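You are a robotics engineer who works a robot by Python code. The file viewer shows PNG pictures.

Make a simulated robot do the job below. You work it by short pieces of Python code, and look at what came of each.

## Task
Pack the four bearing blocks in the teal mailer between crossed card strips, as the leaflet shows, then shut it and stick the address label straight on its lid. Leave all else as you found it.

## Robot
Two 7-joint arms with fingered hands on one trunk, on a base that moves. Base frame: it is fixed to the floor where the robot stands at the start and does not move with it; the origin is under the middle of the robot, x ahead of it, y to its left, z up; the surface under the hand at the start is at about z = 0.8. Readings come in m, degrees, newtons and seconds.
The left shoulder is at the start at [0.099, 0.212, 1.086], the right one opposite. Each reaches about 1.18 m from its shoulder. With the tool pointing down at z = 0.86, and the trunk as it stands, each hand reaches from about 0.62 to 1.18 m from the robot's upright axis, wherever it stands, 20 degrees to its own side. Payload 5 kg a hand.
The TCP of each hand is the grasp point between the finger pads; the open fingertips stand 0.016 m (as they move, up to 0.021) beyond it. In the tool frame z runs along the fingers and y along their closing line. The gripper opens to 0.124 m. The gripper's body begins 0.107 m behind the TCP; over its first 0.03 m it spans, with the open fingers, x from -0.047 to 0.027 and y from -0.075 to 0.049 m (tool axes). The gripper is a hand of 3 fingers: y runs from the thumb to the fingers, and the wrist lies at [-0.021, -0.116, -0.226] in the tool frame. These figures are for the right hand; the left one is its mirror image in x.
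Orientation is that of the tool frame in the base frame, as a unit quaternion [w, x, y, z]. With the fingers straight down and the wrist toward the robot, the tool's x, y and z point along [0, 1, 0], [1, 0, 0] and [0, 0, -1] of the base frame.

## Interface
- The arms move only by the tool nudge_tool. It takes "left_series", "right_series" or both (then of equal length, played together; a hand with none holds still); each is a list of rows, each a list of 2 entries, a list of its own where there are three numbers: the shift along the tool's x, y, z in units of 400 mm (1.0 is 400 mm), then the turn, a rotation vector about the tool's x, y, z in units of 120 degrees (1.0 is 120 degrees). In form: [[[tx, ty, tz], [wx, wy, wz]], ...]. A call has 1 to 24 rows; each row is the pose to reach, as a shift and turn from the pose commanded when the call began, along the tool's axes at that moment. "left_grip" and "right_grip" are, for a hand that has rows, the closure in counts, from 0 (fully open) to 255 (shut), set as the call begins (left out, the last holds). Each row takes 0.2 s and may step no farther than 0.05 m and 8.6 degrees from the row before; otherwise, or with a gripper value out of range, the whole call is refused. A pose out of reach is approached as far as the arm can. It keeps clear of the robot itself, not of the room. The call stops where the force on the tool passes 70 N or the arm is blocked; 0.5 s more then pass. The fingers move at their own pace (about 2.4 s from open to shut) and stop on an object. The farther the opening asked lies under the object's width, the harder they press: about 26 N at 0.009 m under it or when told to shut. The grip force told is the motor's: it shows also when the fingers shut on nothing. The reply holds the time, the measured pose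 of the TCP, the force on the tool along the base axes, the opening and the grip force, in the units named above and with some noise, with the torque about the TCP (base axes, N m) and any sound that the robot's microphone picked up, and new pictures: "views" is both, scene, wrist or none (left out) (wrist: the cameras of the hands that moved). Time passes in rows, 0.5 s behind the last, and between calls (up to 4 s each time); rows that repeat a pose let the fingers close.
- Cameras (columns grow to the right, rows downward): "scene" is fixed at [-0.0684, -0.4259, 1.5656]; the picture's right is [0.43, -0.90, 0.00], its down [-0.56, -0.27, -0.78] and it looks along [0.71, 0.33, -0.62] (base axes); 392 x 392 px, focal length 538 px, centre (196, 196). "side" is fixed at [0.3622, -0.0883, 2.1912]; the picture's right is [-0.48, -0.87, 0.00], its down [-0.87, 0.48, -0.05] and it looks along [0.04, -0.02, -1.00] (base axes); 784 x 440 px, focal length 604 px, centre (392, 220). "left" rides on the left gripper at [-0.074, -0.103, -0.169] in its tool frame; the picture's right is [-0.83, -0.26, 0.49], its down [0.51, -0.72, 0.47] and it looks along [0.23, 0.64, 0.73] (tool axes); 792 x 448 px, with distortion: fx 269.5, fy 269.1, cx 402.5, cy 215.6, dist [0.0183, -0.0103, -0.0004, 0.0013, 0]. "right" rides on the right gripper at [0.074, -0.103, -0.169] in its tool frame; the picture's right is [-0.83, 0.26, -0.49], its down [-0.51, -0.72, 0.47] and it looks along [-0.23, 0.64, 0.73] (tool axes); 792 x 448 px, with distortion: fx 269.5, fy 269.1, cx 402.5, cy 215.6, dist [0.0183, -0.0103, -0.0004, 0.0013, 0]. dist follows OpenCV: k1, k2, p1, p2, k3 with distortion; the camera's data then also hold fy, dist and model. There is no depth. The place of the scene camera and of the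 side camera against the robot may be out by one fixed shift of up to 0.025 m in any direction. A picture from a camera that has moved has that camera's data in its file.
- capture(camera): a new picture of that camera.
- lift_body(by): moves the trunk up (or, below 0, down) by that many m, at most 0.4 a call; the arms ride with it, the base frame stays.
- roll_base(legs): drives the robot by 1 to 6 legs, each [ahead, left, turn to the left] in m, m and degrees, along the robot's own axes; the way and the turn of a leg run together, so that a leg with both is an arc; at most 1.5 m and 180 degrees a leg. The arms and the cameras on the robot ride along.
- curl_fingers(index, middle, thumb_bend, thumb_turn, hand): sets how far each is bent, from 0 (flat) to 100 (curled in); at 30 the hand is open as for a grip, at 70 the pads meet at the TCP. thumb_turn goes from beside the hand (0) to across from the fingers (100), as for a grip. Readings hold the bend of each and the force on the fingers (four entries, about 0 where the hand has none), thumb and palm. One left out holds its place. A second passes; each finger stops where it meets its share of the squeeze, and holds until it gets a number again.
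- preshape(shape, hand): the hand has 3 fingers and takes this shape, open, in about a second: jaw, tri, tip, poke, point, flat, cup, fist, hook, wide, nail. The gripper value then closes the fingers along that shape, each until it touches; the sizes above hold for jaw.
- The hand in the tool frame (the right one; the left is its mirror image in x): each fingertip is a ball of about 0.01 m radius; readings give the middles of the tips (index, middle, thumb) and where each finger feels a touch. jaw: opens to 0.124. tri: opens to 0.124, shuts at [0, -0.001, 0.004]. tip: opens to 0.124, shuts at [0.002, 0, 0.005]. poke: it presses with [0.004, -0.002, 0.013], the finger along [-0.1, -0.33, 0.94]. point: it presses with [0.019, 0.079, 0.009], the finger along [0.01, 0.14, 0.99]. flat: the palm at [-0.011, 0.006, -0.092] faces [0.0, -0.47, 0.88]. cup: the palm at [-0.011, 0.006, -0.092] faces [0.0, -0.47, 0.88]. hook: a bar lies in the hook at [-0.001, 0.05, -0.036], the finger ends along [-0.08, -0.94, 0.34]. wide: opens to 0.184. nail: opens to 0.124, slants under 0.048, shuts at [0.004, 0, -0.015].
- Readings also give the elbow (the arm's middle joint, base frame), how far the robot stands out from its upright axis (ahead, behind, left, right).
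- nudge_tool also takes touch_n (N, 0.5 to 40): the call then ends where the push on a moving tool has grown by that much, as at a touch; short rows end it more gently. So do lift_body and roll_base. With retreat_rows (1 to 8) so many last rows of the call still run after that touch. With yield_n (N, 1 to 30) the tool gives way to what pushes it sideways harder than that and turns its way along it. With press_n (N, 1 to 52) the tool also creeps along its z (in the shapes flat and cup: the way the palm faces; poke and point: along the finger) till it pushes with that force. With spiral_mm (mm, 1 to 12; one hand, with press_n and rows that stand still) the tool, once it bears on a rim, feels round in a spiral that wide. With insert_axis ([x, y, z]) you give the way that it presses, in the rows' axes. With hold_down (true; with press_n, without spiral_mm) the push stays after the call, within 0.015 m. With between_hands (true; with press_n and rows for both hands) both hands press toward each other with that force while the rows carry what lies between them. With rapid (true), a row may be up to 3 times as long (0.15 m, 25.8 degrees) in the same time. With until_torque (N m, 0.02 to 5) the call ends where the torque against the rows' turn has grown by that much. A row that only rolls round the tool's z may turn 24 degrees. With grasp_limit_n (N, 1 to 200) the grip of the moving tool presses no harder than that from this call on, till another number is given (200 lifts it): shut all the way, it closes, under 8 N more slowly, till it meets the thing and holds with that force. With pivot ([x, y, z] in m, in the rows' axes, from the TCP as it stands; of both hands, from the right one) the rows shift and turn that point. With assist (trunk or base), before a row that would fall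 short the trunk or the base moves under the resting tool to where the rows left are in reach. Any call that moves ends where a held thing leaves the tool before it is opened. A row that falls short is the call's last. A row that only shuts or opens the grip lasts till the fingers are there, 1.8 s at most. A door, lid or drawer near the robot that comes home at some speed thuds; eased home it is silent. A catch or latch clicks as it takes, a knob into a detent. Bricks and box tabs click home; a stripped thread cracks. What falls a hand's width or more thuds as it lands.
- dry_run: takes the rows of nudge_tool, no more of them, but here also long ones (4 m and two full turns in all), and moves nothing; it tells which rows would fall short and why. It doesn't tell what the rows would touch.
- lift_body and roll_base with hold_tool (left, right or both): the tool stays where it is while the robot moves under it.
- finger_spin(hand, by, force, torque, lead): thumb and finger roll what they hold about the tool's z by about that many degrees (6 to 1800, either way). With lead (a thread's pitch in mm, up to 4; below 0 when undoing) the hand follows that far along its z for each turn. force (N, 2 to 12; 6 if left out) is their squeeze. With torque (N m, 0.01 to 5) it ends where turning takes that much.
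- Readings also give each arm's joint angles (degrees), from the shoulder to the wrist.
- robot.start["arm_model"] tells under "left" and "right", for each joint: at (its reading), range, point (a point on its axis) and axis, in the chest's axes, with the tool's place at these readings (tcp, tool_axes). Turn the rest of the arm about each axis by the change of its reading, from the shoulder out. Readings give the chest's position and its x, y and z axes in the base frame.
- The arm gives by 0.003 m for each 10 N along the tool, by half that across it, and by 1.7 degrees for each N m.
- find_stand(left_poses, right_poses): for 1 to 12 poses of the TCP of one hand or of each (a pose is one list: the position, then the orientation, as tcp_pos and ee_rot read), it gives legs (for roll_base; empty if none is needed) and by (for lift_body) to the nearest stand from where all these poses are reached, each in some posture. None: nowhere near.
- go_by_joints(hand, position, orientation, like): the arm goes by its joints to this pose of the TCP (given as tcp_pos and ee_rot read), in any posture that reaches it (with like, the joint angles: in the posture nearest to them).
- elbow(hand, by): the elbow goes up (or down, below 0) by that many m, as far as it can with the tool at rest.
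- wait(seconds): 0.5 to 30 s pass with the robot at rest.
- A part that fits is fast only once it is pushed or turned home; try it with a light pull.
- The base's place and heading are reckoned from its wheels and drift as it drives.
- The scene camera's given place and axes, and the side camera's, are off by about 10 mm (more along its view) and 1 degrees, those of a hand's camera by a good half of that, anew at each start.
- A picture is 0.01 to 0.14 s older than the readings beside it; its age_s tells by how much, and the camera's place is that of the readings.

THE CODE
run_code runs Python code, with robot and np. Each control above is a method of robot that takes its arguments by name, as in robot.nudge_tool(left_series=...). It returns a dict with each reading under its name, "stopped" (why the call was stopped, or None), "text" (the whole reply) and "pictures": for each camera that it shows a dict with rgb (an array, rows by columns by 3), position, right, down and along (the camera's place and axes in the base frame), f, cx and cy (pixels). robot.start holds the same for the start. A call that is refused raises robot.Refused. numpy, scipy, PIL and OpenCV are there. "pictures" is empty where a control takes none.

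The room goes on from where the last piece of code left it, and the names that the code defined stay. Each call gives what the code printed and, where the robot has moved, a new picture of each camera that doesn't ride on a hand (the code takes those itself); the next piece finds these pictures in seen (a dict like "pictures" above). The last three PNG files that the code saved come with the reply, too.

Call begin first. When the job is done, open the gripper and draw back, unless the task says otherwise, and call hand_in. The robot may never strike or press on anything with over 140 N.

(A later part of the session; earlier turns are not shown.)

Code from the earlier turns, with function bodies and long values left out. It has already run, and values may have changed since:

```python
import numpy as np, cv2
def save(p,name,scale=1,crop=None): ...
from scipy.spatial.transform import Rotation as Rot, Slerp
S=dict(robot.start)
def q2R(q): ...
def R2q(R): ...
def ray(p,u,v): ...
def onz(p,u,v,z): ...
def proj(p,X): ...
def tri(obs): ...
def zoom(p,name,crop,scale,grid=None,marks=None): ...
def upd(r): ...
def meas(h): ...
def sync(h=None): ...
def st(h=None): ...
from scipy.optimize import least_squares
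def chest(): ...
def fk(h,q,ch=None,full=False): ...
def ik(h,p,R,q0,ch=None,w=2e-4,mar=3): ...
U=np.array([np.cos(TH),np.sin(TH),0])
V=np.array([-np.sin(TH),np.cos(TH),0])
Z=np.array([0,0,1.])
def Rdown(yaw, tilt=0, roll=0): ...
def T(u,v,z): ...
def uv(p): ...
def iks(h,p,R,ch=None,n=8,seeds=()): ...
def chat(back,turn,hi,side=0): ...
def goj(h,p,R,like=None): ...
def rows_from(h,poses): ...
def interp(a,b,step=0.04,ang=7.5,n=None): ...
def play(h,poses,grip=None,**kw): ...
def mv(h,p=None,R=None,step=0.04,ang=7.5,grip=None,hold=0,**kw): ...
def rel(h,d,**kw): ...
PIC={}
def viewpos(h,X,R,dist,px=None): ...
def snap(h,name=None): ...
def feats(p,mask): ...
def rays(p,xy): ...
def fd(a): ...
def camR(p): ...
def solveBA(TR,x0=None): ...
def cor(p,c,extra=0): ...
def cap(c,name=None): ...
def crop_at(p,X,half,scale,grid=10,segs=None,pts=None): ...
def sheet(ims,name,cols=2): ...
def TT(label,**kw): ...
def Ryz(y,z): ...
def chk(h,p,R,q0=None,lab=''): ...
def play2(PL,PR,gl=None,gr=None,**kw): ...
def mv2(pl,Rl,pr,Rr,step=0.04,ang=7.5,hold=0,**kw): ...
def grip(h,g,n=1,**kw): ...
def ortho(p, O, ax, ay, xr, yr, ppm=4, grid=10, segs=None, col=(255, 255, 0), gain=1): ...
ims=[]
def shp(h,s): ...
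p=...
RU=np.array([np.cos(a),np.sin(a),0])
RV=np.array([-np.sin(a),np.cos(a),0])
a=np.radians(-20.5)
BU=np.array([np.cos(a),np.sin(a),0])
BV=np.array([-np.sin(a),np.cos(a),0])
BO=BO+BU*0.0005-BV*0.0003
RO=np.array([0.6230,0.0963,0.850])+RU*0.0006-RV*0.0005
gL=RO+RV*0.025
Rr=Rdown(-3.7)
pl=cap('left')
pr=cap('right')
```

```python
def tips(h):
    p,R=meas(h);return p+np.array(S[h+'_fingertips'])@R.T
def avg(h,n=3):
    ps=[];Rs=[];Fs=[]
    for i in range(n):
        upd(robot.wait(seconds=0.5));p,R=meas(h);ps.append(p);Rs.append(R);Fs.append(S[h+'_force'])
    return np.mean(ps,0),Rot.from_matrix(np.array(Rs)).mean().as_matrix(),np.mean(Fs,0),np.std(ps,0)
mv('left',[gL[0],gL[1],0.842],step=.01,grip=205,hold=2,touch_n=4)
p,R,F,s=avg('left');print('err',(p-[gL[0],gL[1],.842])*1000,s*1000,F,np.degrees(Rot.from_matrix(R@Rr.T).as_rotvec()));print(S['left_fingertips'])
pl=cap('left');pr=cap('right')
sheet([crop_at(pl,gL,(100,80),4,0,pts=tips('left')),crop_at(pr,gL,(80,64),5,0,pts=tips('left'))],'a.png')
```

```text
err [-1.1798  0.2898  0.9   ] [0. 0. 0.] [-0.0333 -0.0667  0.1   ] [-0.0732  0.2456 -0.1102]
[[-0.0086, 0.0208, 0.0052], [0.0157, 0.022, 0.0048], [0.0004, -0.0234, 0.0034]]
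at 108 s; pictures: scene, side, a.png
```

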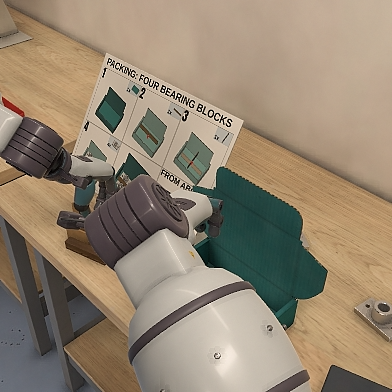

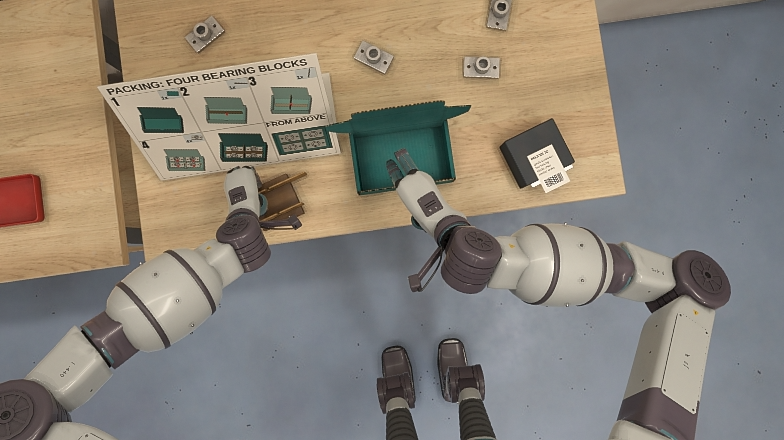

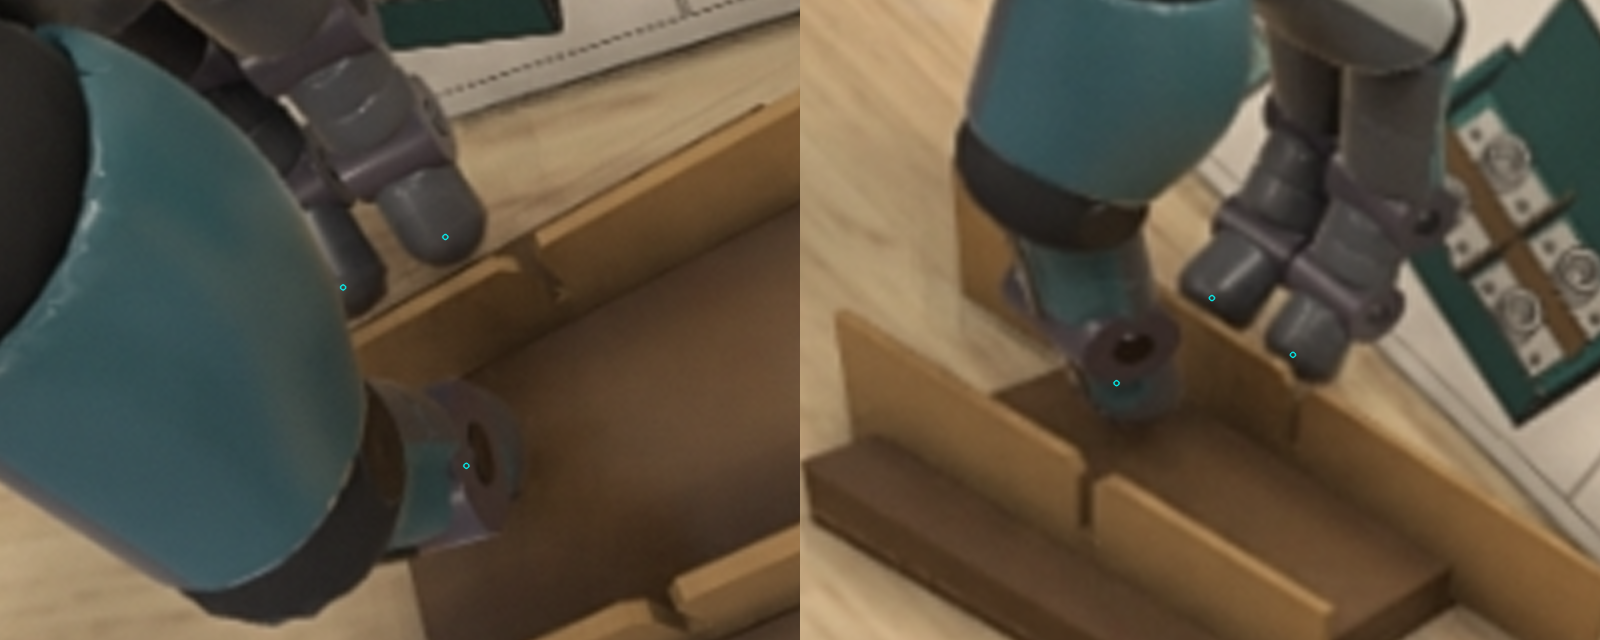

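```python
def strip_segs(c,ax,up,L,H=0.044,t=0.003):
    # c: middle of the slotted edge; up points out of the slotted edge
    n=np.cross(ax,up);s=[]
    for k in(-1,1):
        o=c+n*k*t/2;a,b=o-ax*L/2,o+ax*L/2
        s+=[(a,o-ax*.0045),(o+ax*.0045,b),(a,a-up*H),(b,b-up*H),(a-up*H,b-up*H)]
    s.append((c,c-up*H/2));return s
SO=RO-RU*0.0598
sg=strip_segs(RO,RV,Z,.183)+strip_segs(SO,RV,Z,.115)
sheet([crop_at(pl,gL,(160,128),2.5,0,segs=sg,pts=tips('left')),crop_at(pr,gL,(100,80),4,0,segs=sg,pts=tips('left'))],'a.png')
for h in('left','right'):
    P_,R_=fk(h,S[h+'_joint angles']);print((P_-meas(h)[0])*1000,np.degrees(Rot.from_matrix(R_@meas(h)[1].T).as_rotvec()))
print(S['chest position'],S['robot x, y, heading'])
```

```text
[ 0.1913  1.1008 -0.7068] [ 0.046  -0.0106  0.0438]
[-0.7779  1.2004 -0.435 ] [-0.0316  0.0008  0.2018]
[-0.0599, 0.0234, 1.3466] [-0.0789, 0.0275, -20.7]
at 108 s; pictures: a.png
```

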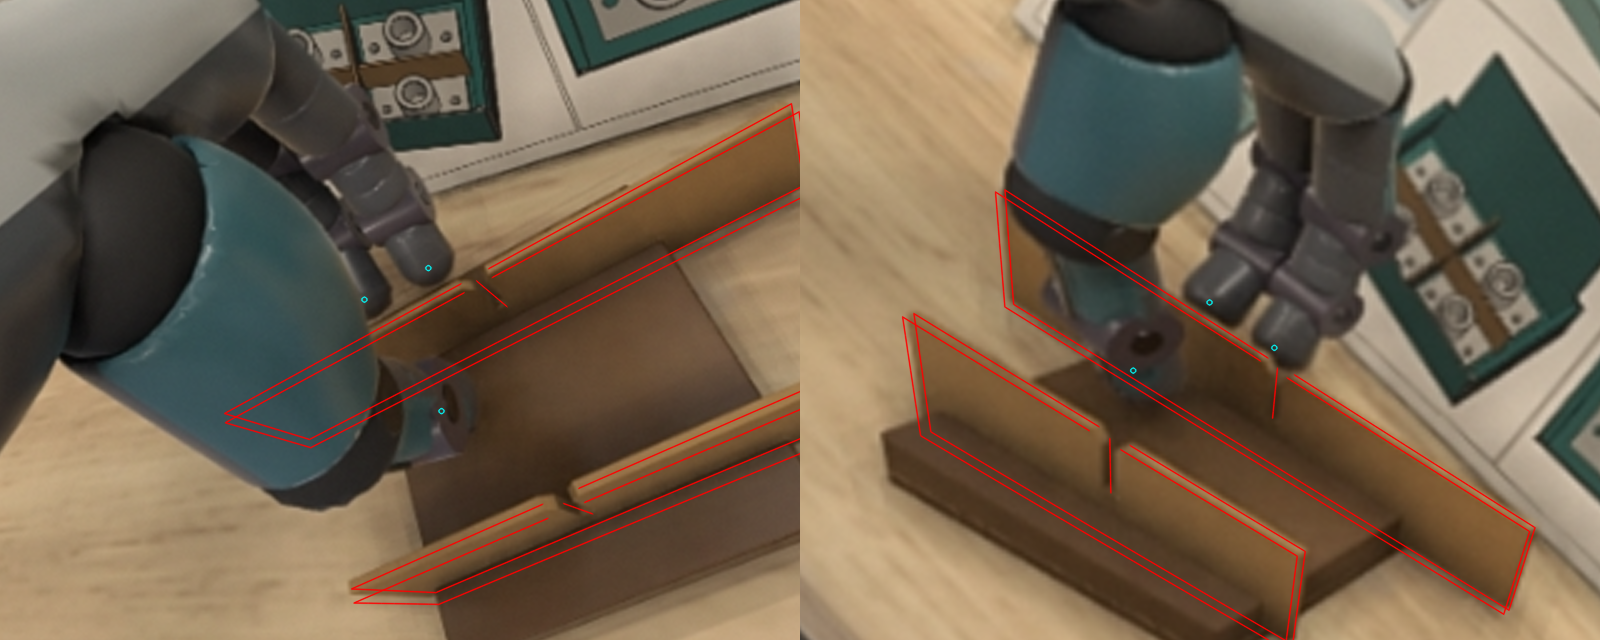

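```python
rel('left',RU*0.0025-Z*0.0008,hold=1)
r=grip('left',255,8,grasp_limit_n=12);print(r['text'].split('right_tcp')[0])
pl=cap('left');pr=cap('right')
a=[crop_at(pl,gL,(160,128),2.5,0,segs=sg),crop_at(pr,gL,(100,80),4,0,segs=sg)]
for i in range(3):
    rel('left',Z*0.008,step=0.004,hold=1);print(S['left_force'],S['left_grip_width'])
pl=cap('left');pr=cap('right')
sheet(a+[crop_at(pl,gL,(160,128),2.5,0),crop_at(pr,gL,(100,80),4,0)],'a.png')
```

```text
left grip 255 w 0.0001 gf 11.7 tips [[-0.009, 0.0092, 0.0048], [0.0158, 0.0087, 0.005], [0.0004, -0.0095, 0.0024]] ff [5.8, 5.1, 0.0, 0.0, 10.9, 0.0]
clock: 112.0
left_tcp_pos: [0.6263, 0.122, 0.8415]
left_ee_rot: [-0.002, 0.73, 0.683, -0.002]
left_force: [-0.7, 0.6, -0.7]
left_mean force: [0.06, -0.03, 0.2]
left_wrist_torque: [0.0, -0.05, -0.02]
left_grip_width: 0.0001
left_grasp_force: 11.7
left_shape: jaw
left_bend: [70.0, 70.0, 70.0, 100.0]
left_finger forces: [5.8, 5.1, 0.0, 0.0, 10.9, 0.0]
left_fingertips: [[-0.009, 0.0092, 0.0048], [0.0158, 0.0087, 0.005], [0.0004, -0.0095, 0.0024]]
left_touch: [[-0.0083, 0.0014, 0.0039], [0.0159, 0.0014, 0.0049], [0.001, -0.0021, 0.0038]]
left_joint angles: [96.7, 63.3, -116.5, 114.7, 27.7, -58.2, 96.6]
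left_elbow: [0.4016, 0.5186, 1.2918]

[-0.3, -0.4, 0.8] 0.0001
[-0.9, -0.2, -0.3] 0.0001
[-0.5, 0.6, 0.7] 0.0001
at 115 s; pictures: scene, side, a.png
```

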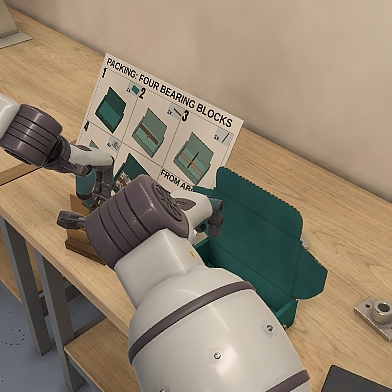

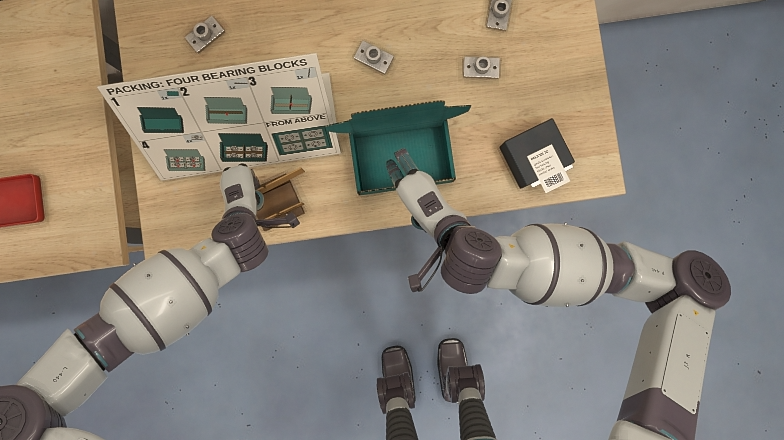

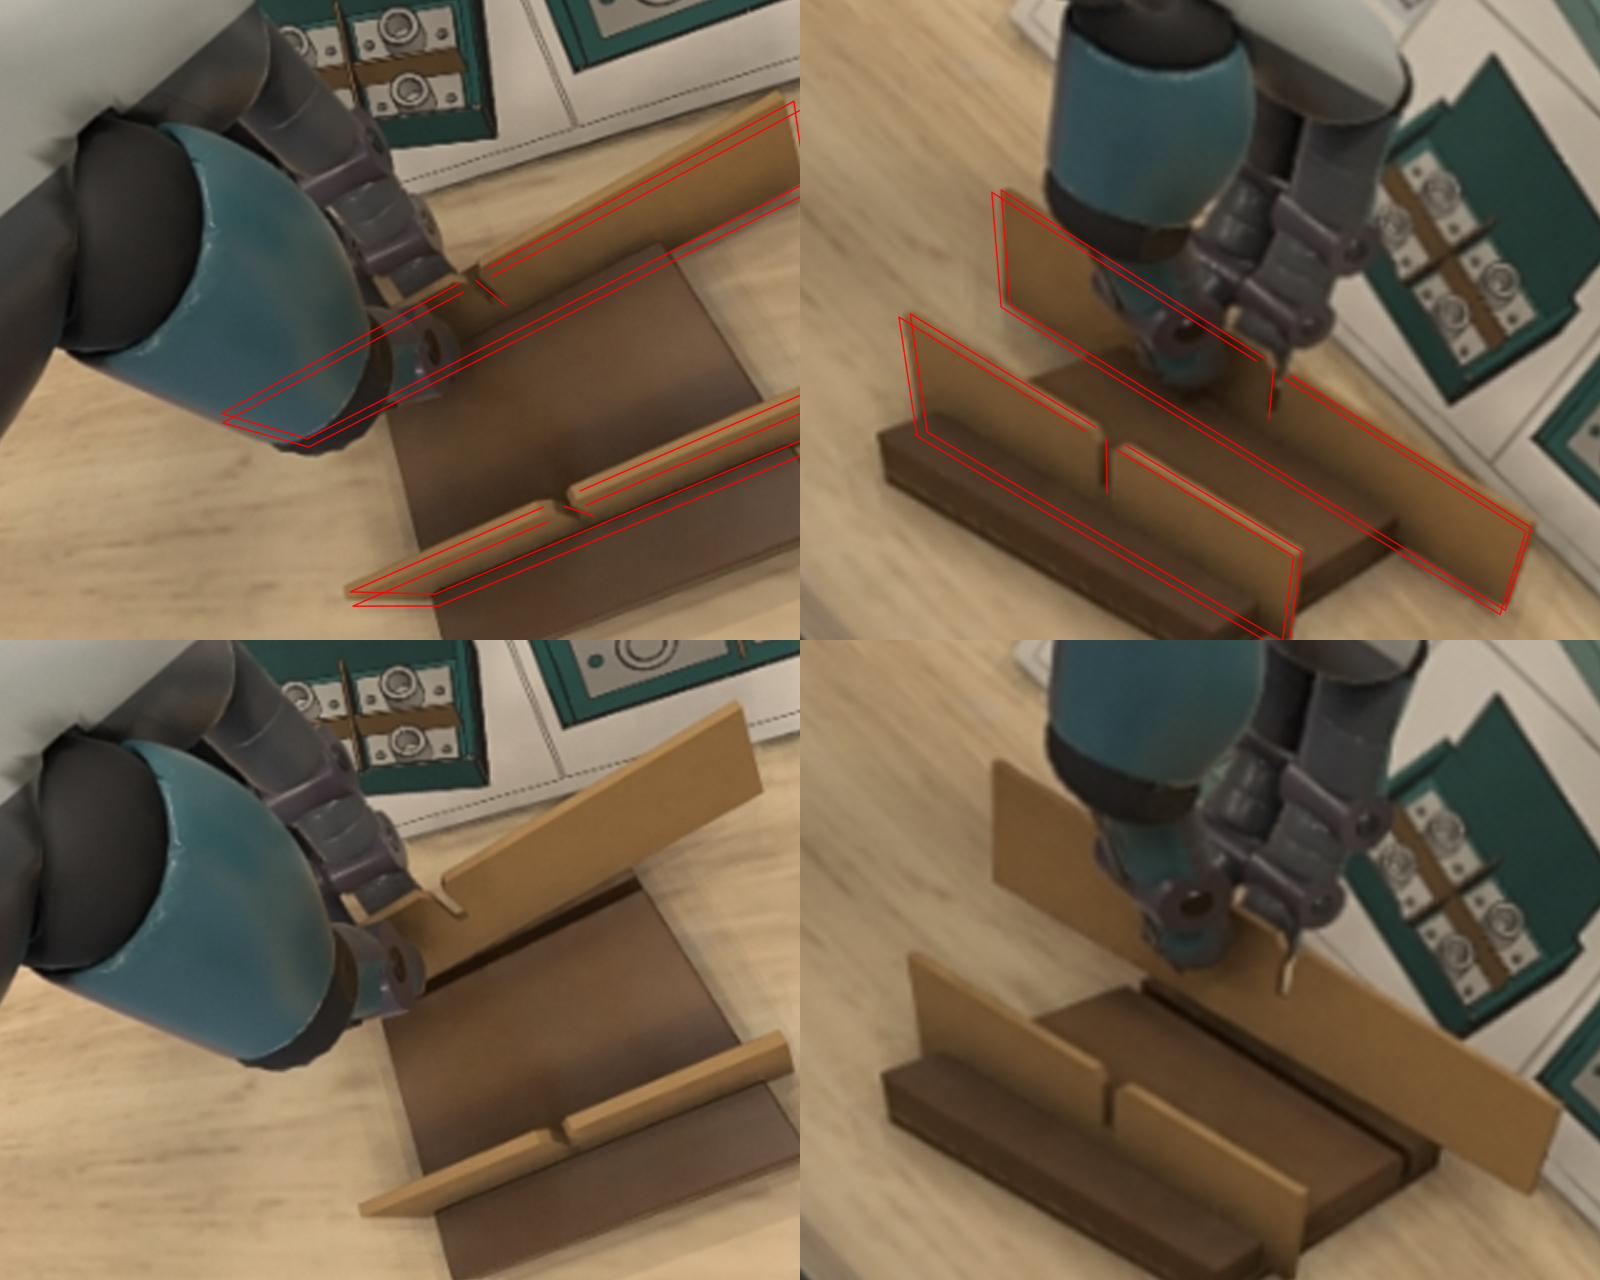

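```python
rel('left',Z*0.05-RU*0.02,step=0.02,hold=2)
pl=cap('left','a');pr=cap('right','b');print(S['left_fingertips'],S.get('left_touch'))
p,R=meas('left');c=p-R[:,0]*0.025+R[:,2]*0.014
sheet([crop_at(pl,c-R[:,0]*.03,(110,80),7,10),crop_at(pr,c,(110,80),7,10)],'a.png',1)
```

```text
[[-0.009, 0.0092, 0.0048], [0.0157, 0.0085, 0.0041], [-0.0001, -0.0096, 0.004]] [[-0.0092, 0.0025, 0.0039], [0.0151, 0.0011, 0.005], [-0.001, -0.0023, 0.0038]]
at 116 s; pictures: scene, side
```

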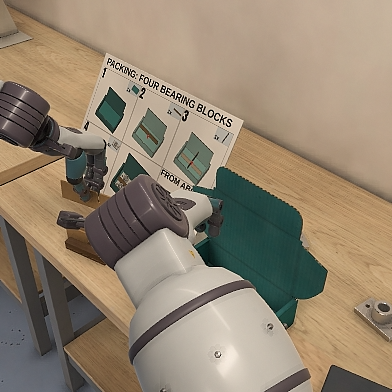

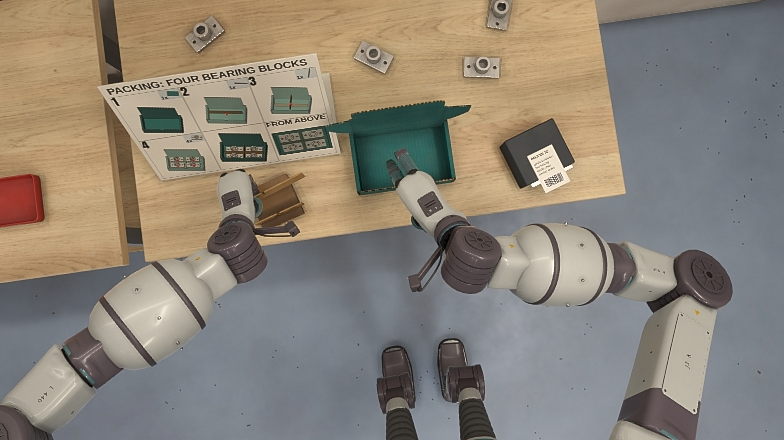

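```python
sheet([crop_at(pl,c-R[:,0]*.03,(110,80),6,10)],'a.png',1);sheet([crop_at(pr,c,(110,80),6,10)],'b.png',1)
```

```text
at 116 s; pictures: a.png, b.png
```

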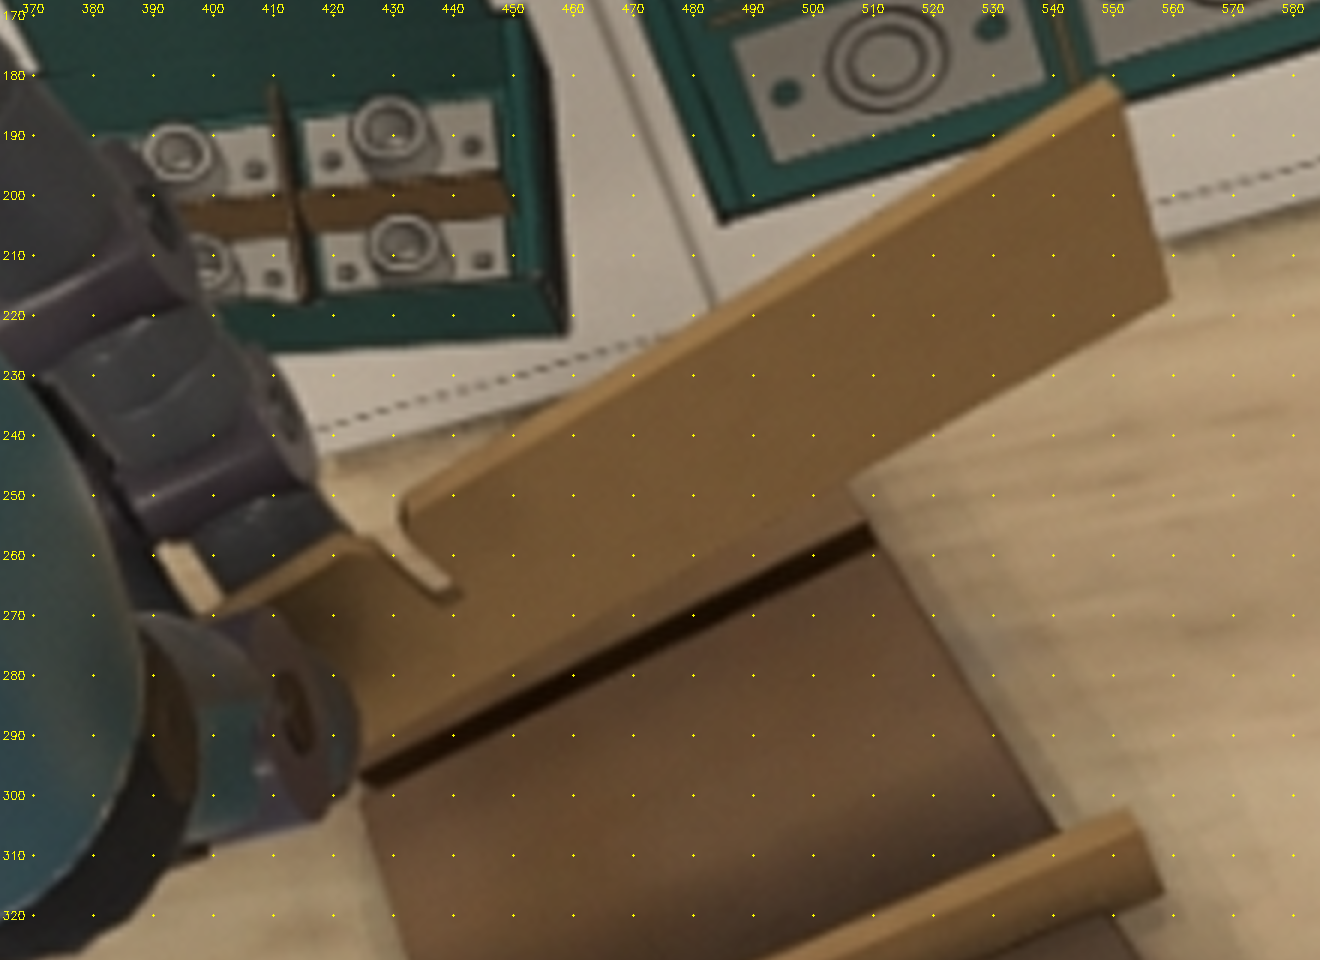

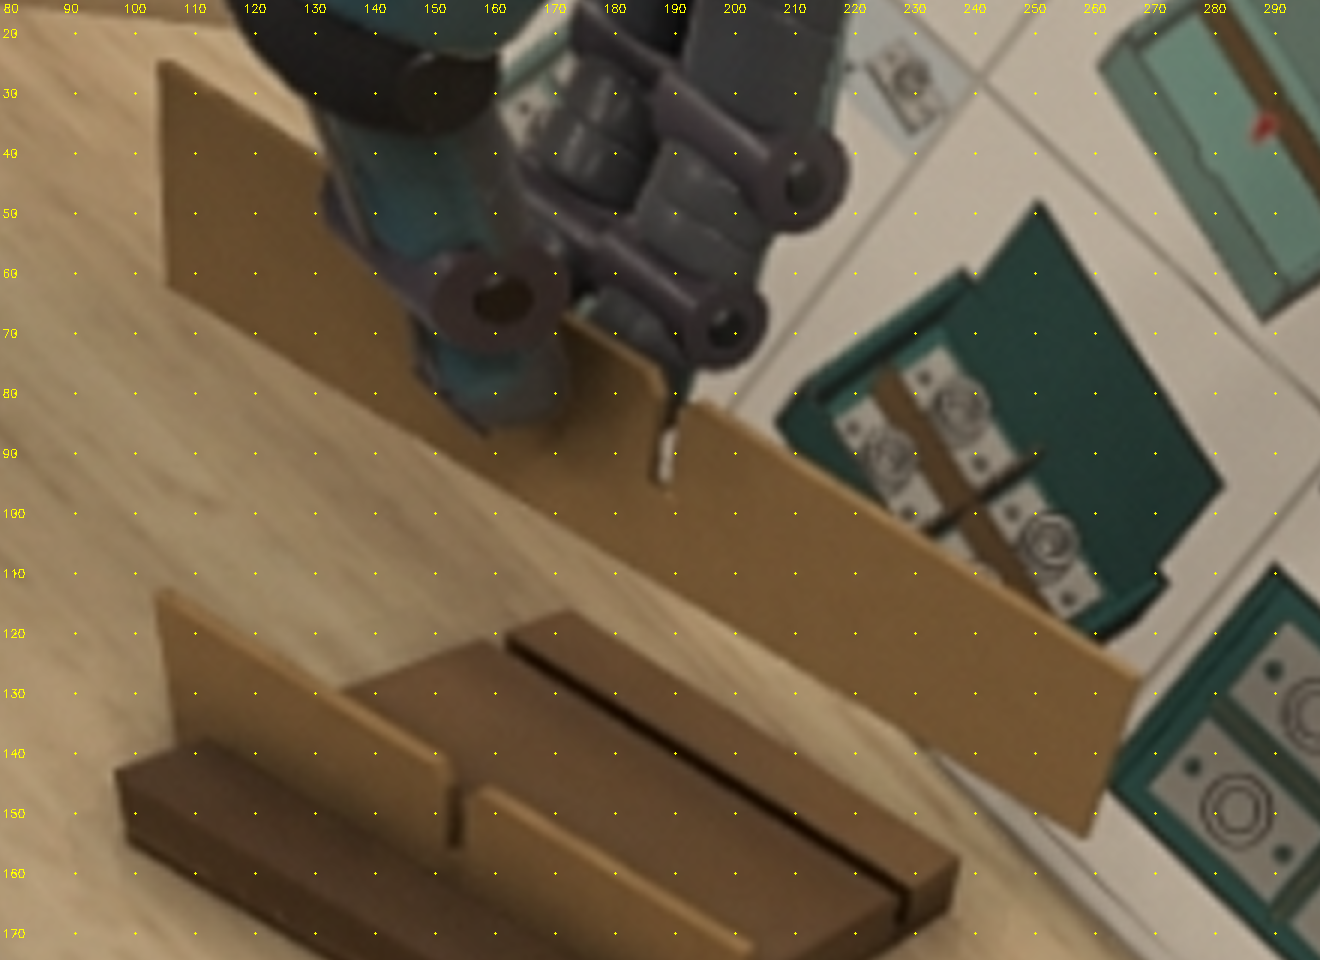

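```python
def fitpose(obs,p0,R0,prior=(0.01,0.3),camsig=0.0015):
    # obs: list of (pic, [(model xyz mm, (u,v)),...]); each picture but the first may shift a little
    def f(x):
        R=R0@Rot.from_rotvec(x[3:6]).as_matrix();p=p0+x[:3];e=[x[:3]/prior[0],x[3:6]/prior[1]]
        for i,(pic,L) in enumerate(obs):
            d=np.zeros(3) if i==0 else x[3+3*i:6+3*i]
            M=np.array([m for m,_ in L])/1000;e.append((proj(pic,p+d+M@R.T)-np.array([q for _,q in L])).ravel()/0.5)
            if i:e.append(d/camsig)
        return np.concatenate(e)
    s=least_squares(f,np.zeros(3+3*len(obs)),x_scale=0.01);x=s.x
    sig=np.sqrt(np.diag(np.linalg.inv(s.jac.T@s.jac)))
    print('res px',(s.fun[6:]*.5).round(1),'cam shifts',x[6:]*1000,'sig',(sig[:3]*1000).round(2),np.degrees(sig[3:6]).round(2))
    return p0+x[:3],R0@Rot.from_rotvec(x[3:6]).as_matrix()
def intool(h,p,R,tcp=None):
    pt,Rt=meas(h) if tcp is None else tcp;a,B=Rt.T@(p-pt),Rt.T@R;print('in tool',a*1000,np.degrees(Rot.from_matrix(B).as_rotvec()));return a,B
p,R=meas('left')
ps,Rs=fitpose([(PIC['a'],[((-91.5,-1.5,0),(551.3,184)),((-91.5,1.5,0),(548.7,180.3)),((-91.5,-1.5,43.5),(559.7,217)),((-4.5,-1.5,0),(432.7,253)),((-1.75,-1.5,22),(442,266.5))]),
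 (PIC['b'],[((91.5,-1.5,0),(103.8,25)),((91.5,-1.5,43.5),(105.3,62.3)),((-91.5,1.5,0),(268,127.5)),((-91.5,-1.5,43.5),(258.2,154.3))])],p-R[:,0]*.025-R[:,2]*.008,R)
gA,gB=intool('left',ps,Rs)
```

```text
res px [ 0.3 -0.8 -0.2  0.  -0.6  0.6  0.1  0.2  0.3  0.1 -0.4 -0.8  0.8  0.7 -0.1 -0.6 -0.3  0.9  0.1  0.1 -0.1] cam shifts [ 0.2564  0.4118 -0.3055] sig [0.4  0.19 0.57] [0.48 0.23 0.23]
in tool [-25.1208   1.2824  -7.2949] [ 2.3348 -0.3181 -1.8098]
at 116 s; pictures: none, as the robot has not moved
```

```python
mv('right',T(.55,-.22,1.0),Rdown(15,0))
RB=Rdown(-20.5)
def tool_for(p,R,a,B): Rt=R@B.T;return p-Rt@a,Rt
pt,Rt=tool_for(BO+BU*0.001+Z*0.8475,RB,gA,gB)
rel('left',Z*0.03)
mv('left',pt-BU*0.03+Z*0.11,Rt);mv('left',pt+Z*0.075,Rt,step=.02,hold=2);st()
pl=cap('left','a');pr=cap('right','b')
def box_segs(o=None,bu=None,bv=None):
    o=BO if o is None else o;bu=BU if bu is None else bu;bv=BV if bv is None else bv
    c=[o+bu*a+bv*b+Z*.866 for a,b in[(-.0645,-.101),(-.0645,.101),(.0645,.101),(.0645,-.101)]];return [(c[i],c[(i+1)%4]) for i in range(4)]
def held_segs(h,a,B,L):
    p,R=meas(h);Rs=R@B;return strip_segs(p+R@a,Rs[:,0],-Rs[:,2],L,.0435)
sg=box_segs()+held_segs('left',gA,gB,.183)
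sheet([crop_at(pl,BO+Z*.87,(200,160),2,0,segs=sg),crop_at(pr,BO+Z*.88,(160,128),2.5,0,segs=sg)],'a.png')
```

```text
> heard: thud
left p [ 0.5529 -0.1779  0.9158] y [ 0.927 -0.372  0.037] z [ 0.038 -0.006 -0.999] F [0.4, -0.3, 0.5] T [0.0, 0.02, 0.0] w 0.0001 gf 12.6 
    q [99.8, 34.5, -110.0, 113.3, 34.5, -69.9, 95.0] elb [0.4999, 0.2985, 1.2884]
right p [ 0.434  -0.4025  0.9981] y [ 0.967  0.255 -0.002] z [-0.001 -0.002 -1.   ] F [0.9, -0.7, 1.0] T [-0.03, -0.02, 0.01] w 0.1238 gf 0.2 
    q [61.5, 61.6, -52.4, 118.5, 62.4, -61.0, 15.6] elb [-0.0743, -0.6353, 1.184]
at 122 s; pictures: scene, side, a.png
```

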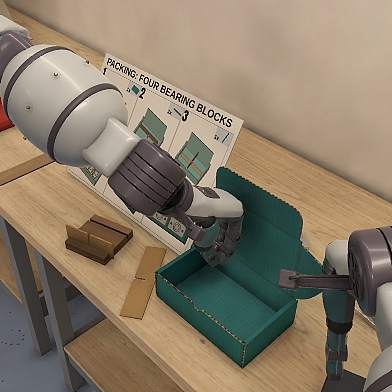

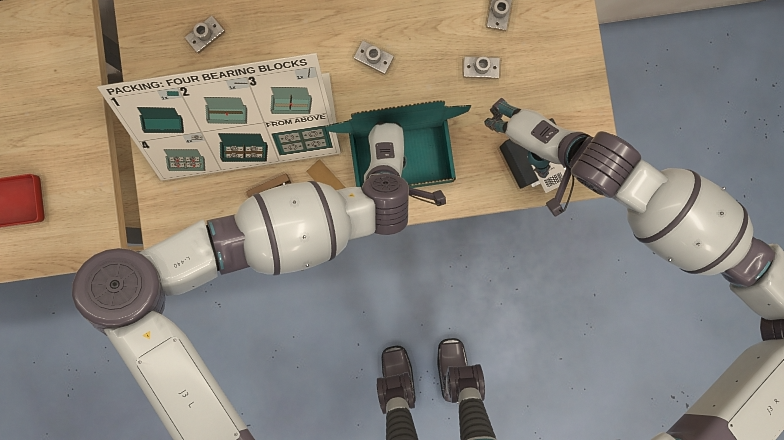

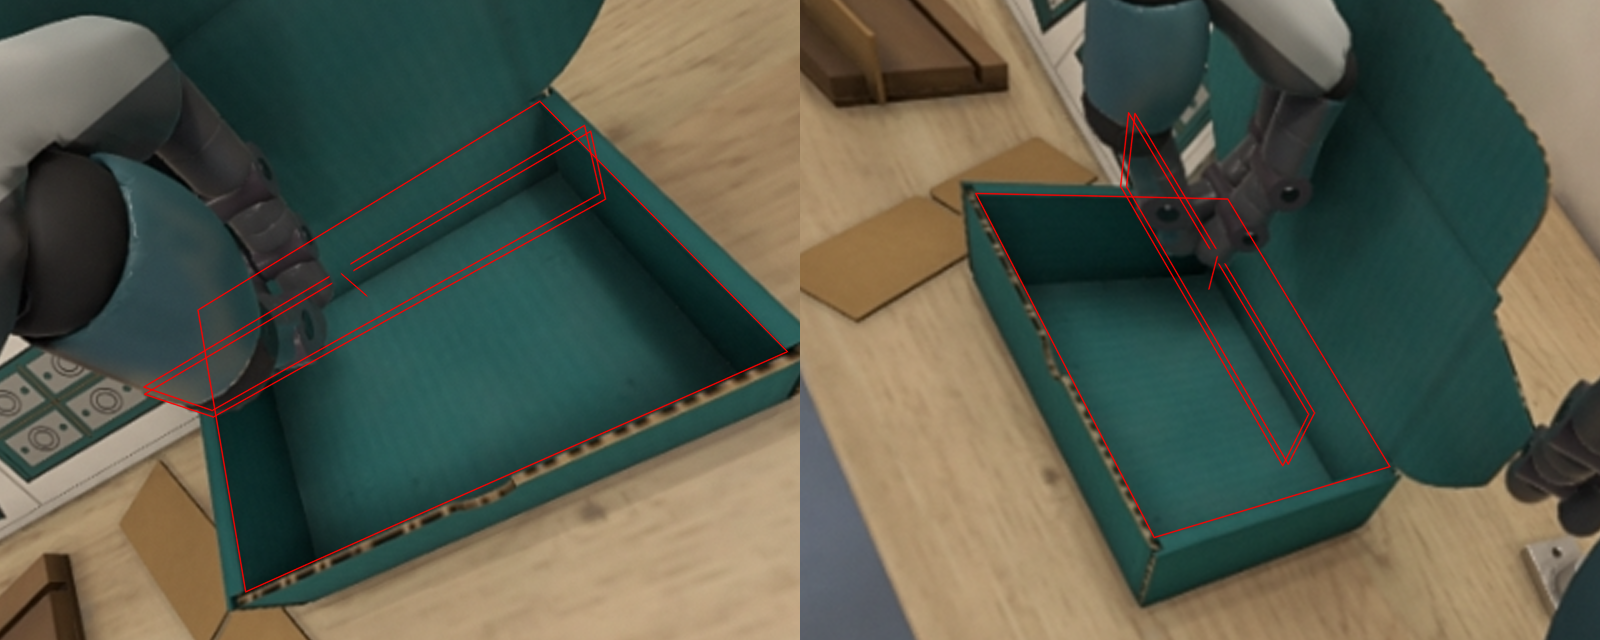

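```python
print(S['left_fingertips'],S['left_finger forces'],S.get('left_touch'))
grip('left',200,1)
mv('left',T(.52,.06,1.0),RB)
mv('left',T(.50,.28,1.02),Rdown(-21,0),hold=2)
pl=cap('left','d1')
mv('right',T(.5,-.02,1.02),Rdown(5,0),hold=2);pr=cap('right','d2');ps=cap('side','d3');pc=cap('scene','d4')
sheet([ortho(p,T(.5,.16,.803),-V,U,(-130,110),(-100,130),3.2) for p in(pl,pr,ps,pc)],'a.png')
```

```text
[[-0.0086, 0.0077, 0.0039], [0.0147, 0.0048, 0.0035], [0.0003, -0.0062, 0.0022]] [0.0, 0.0, 0.1, 0.1, 0.0, 0.0] [[-0.0095, 0.0027, 0.0032], [0.0144, 0.0004, 0.005], [-0.0001, -0.0023, 0.004]]
left grip 200 w 0.0258 gf 0.0 tips [[-0.0078, 0.0231, 0.0056], [0.0156, 0.0231, 0.0056], [0.0003, -0.0239, 0.0033]] ff [0.1, 0.1, 0.0, 0.1, 0.0, 0.1]
at 130 s; pictures: scene, side, a.png
```

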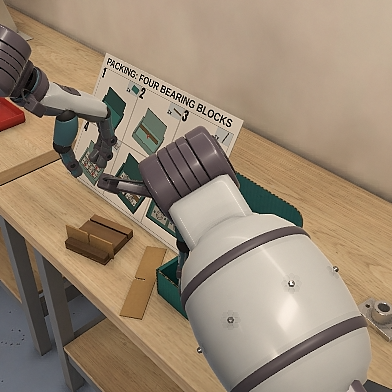

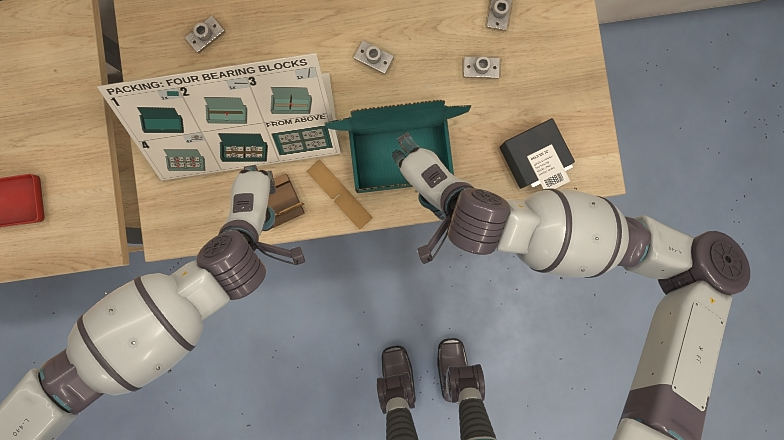

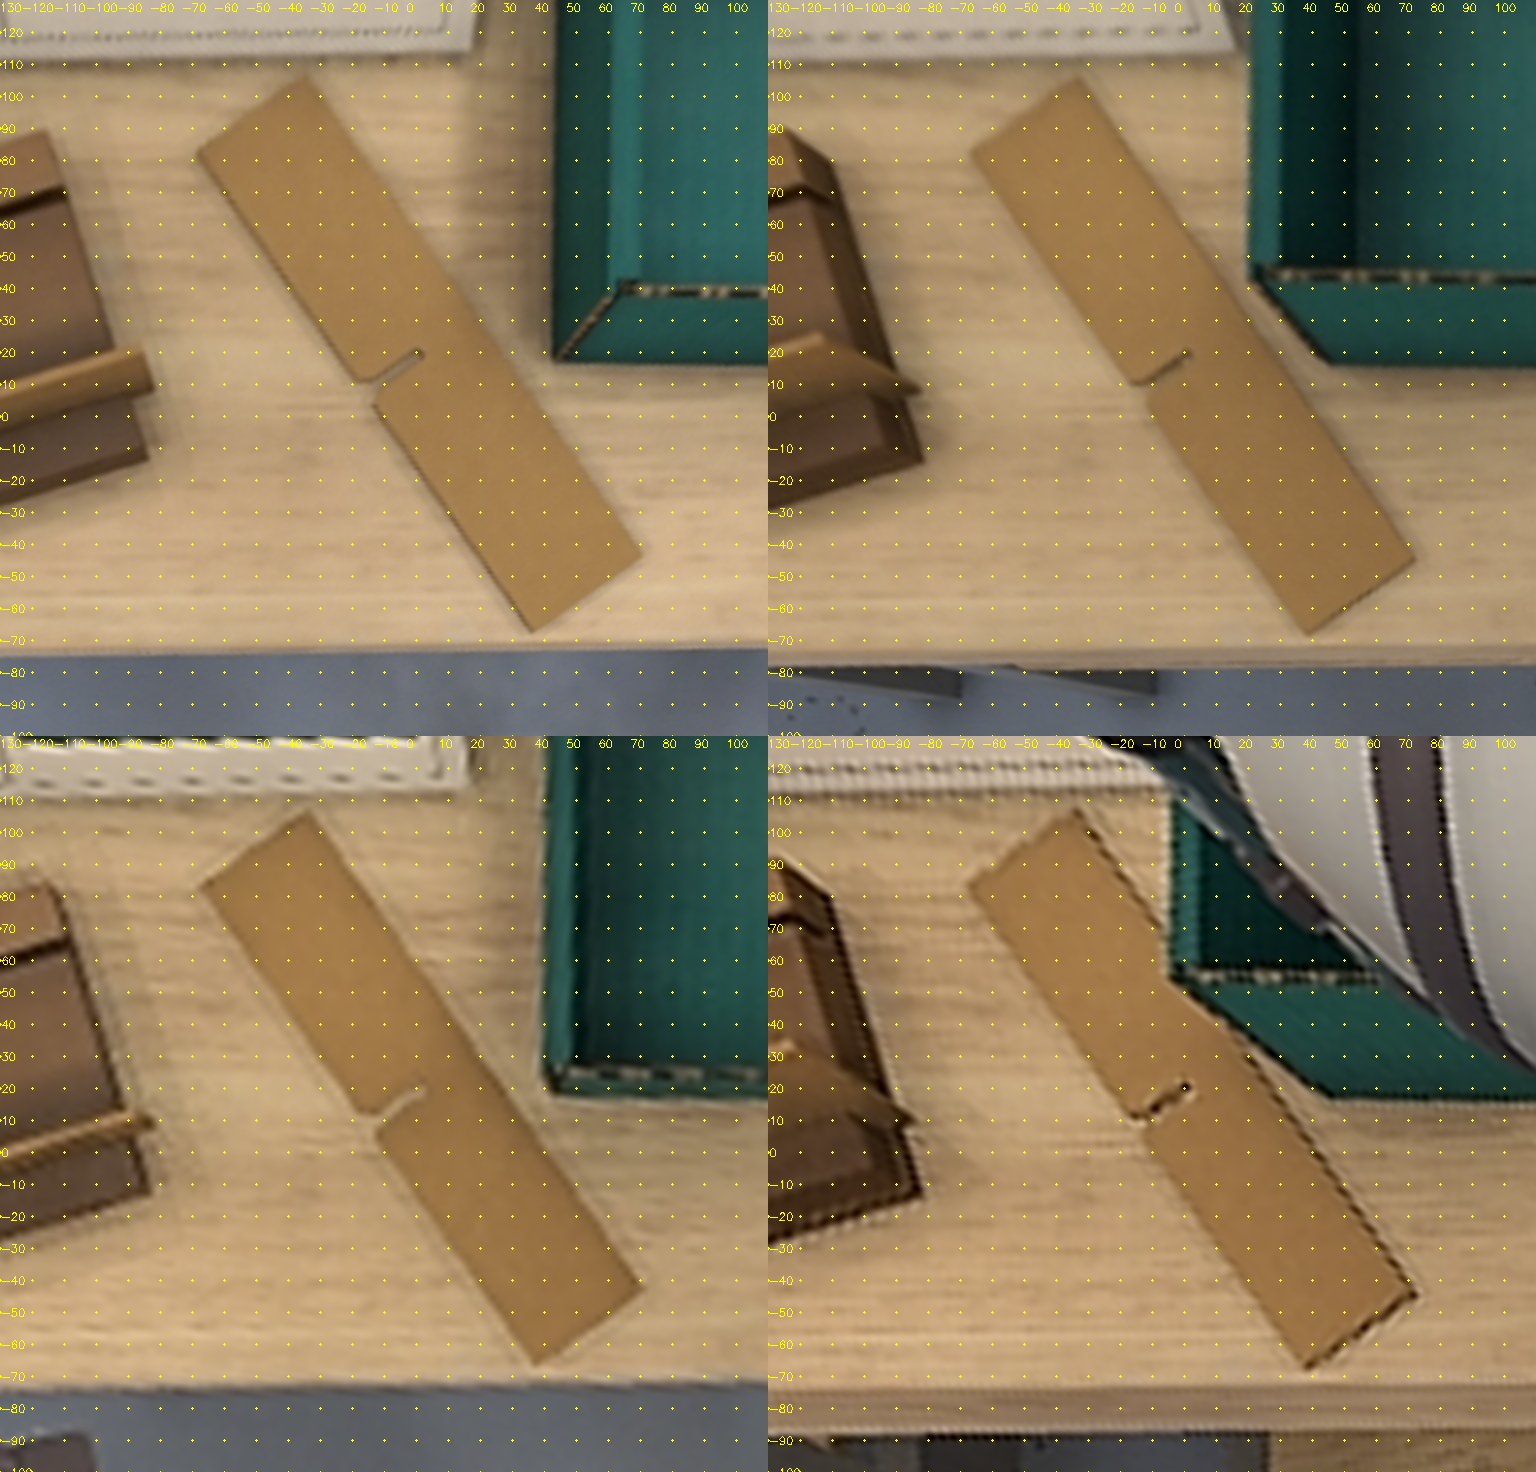

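```python
def o2w(x,y,z=0.803): return T(.5+y/1000,.16-x/1000,z)
A_,B_,C_,D_=o2w(-67,83),o2w(-33.5,106),o2w(71.5,-44),o2w(37.5,-67)
sc_=(A_+B_+C_+D_)/4;sl=(D_-A_+C_-B_);sl/=np.linalg.norm(sl);sn=np.cross(Z,sl);sn*=np.sign(sn@(B_-A_))
print(uv(sc_),uv(sl),uv(sn))
g=sc_+sl*(0.08+0.056)-sn*0.0125;print('grip',uv(g))
for y in(Z,-Z):
    for m,q in iks('left',g,Ryz(y,sn),n=8,seeds=[S['left_joint angles']])[:4]:
        pts=fk('left',q,full=True)[2];print(y,round(m),q.round(0),uv(pts[3]).round(2),uv(pts[5]).round(2))
sheet([ortho(PIC[n],BO+Z*.866,-BV,BU,(-120,120),(-80,80),3.2,gain=1.5) for n in ['d1','d2','d3','a']],'b.png')
```

```text
[0.5195 0.1579 0.803 ] [-0.8199 -0.5725  0.    ] [ 0.5725 -0.8199  0.    ]
grip [0.4008 0.0903 0.803 ]
[0. 0. 1.] 45 [ 10.  30. -31.  83.  -1.  70.  28.] [-0.06  0.43  0.92] [0.29 0.29 0.69]
[0. 0. 1.] 45 [ 12.  33. -38.  83.   6.  70.  24.] [-0.04  0.46  0.93] [0.29 0.29 0.69]
[0. 0. 1.] 40 [ 29.  43. -68.  83.  30.  75.   6.] [0.05 0.52 0.98] [0.29 0.29 0.69]
[0. 0. 1.] 28 [  52.   44. -105.   83.   51.   87.   -8.] [0.16 0.52 1.04] [0.29 0.29 0.69]
[-0. -0. -1.] 24 [  -6.   12.   -2.  120. -128.   63.  -55.] [-0.19  0.31  0.89] [0.25 0.26 0.92]
[-0. -0. -1.] 24 [   4.   44.  -29.  120. -129.   35.  -26.] [-0.09  0.53  0.99] [0.25 0.26 0.92]
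[-0. -0. -1.] 24 [ -3.  32. -17. 120.  54. -46. 141.] [-0.14  0.46  0.94] [0.25 0.26 0.92]
[-0. -0. -1.] 24 [  69.   60. -112.  120.  -27.  -20.  -99.] [0.16 0.61 1.17] [0.25 0.26 0.92]
at 130 s; pictures: b.png
```

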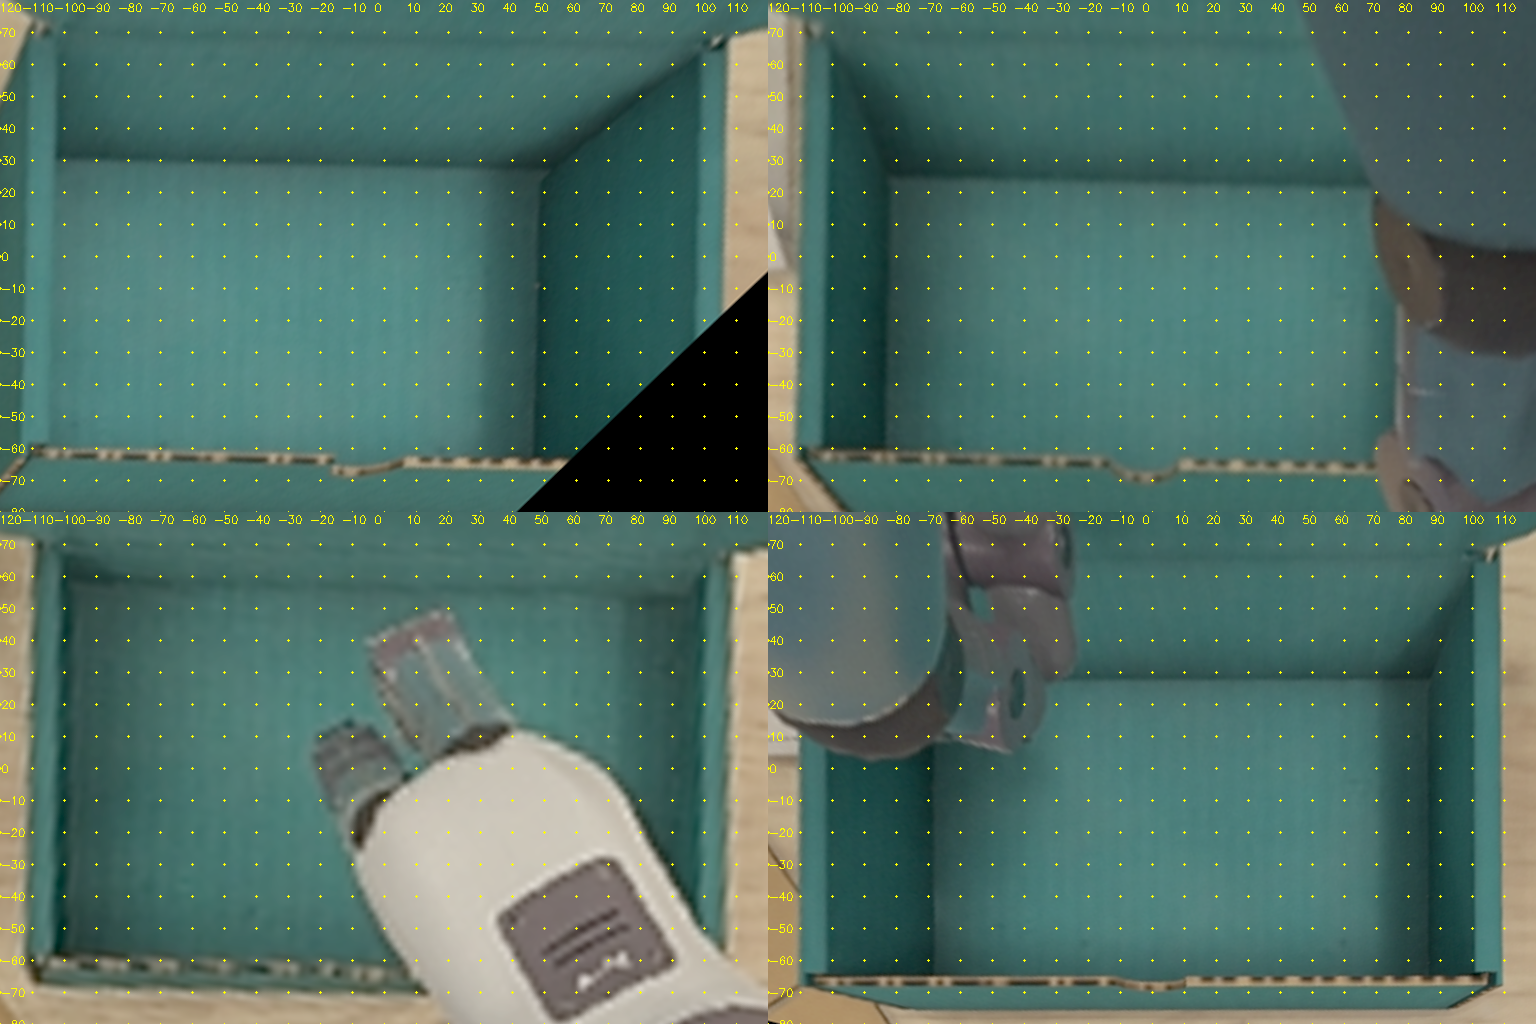

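```python
mv('right',T(.48,-.2,1.05),Rdown(15,0))
hd=np.degrees(np.arctan2(-sl[1],-sl[0]));Rd=Rdown(hd);p0=sc_+sn*0.003
print(hd,Rd[:,0]@sn)
mv('left',[p0[0]-0.02,p0[1],0.95],Rd,grip=230);mv('left',[p0[0],p0[1],0.89],step=.02)
mv('left',[p0[0],p0[1],0.826],step=.01,touch_n=3,hold=1);st('left')
pl=cap('left');sheet([crop_at(pl,p0,(200,150),3,0,pts=tips('left'))],'a.png',1)
```

```text
13.927880765468366 -0.9999999999999999
left p [ 0.5421 -0.0407  0.8263] y [ 0.969  0.246 -0.004] z [-0.005  0.004 -1.   ] F [0.5, 1.3, -0.3] T [0.0, -0.01, 0.04] w 0.011 gf 0.1 
    q [91.7, 40.3, -112.7, 115.0, 33.4, -86.3, 124.3] elb [0.4832, 0.3487, 1.2394]
at 139 s; pictures: scene, side, a.png
```

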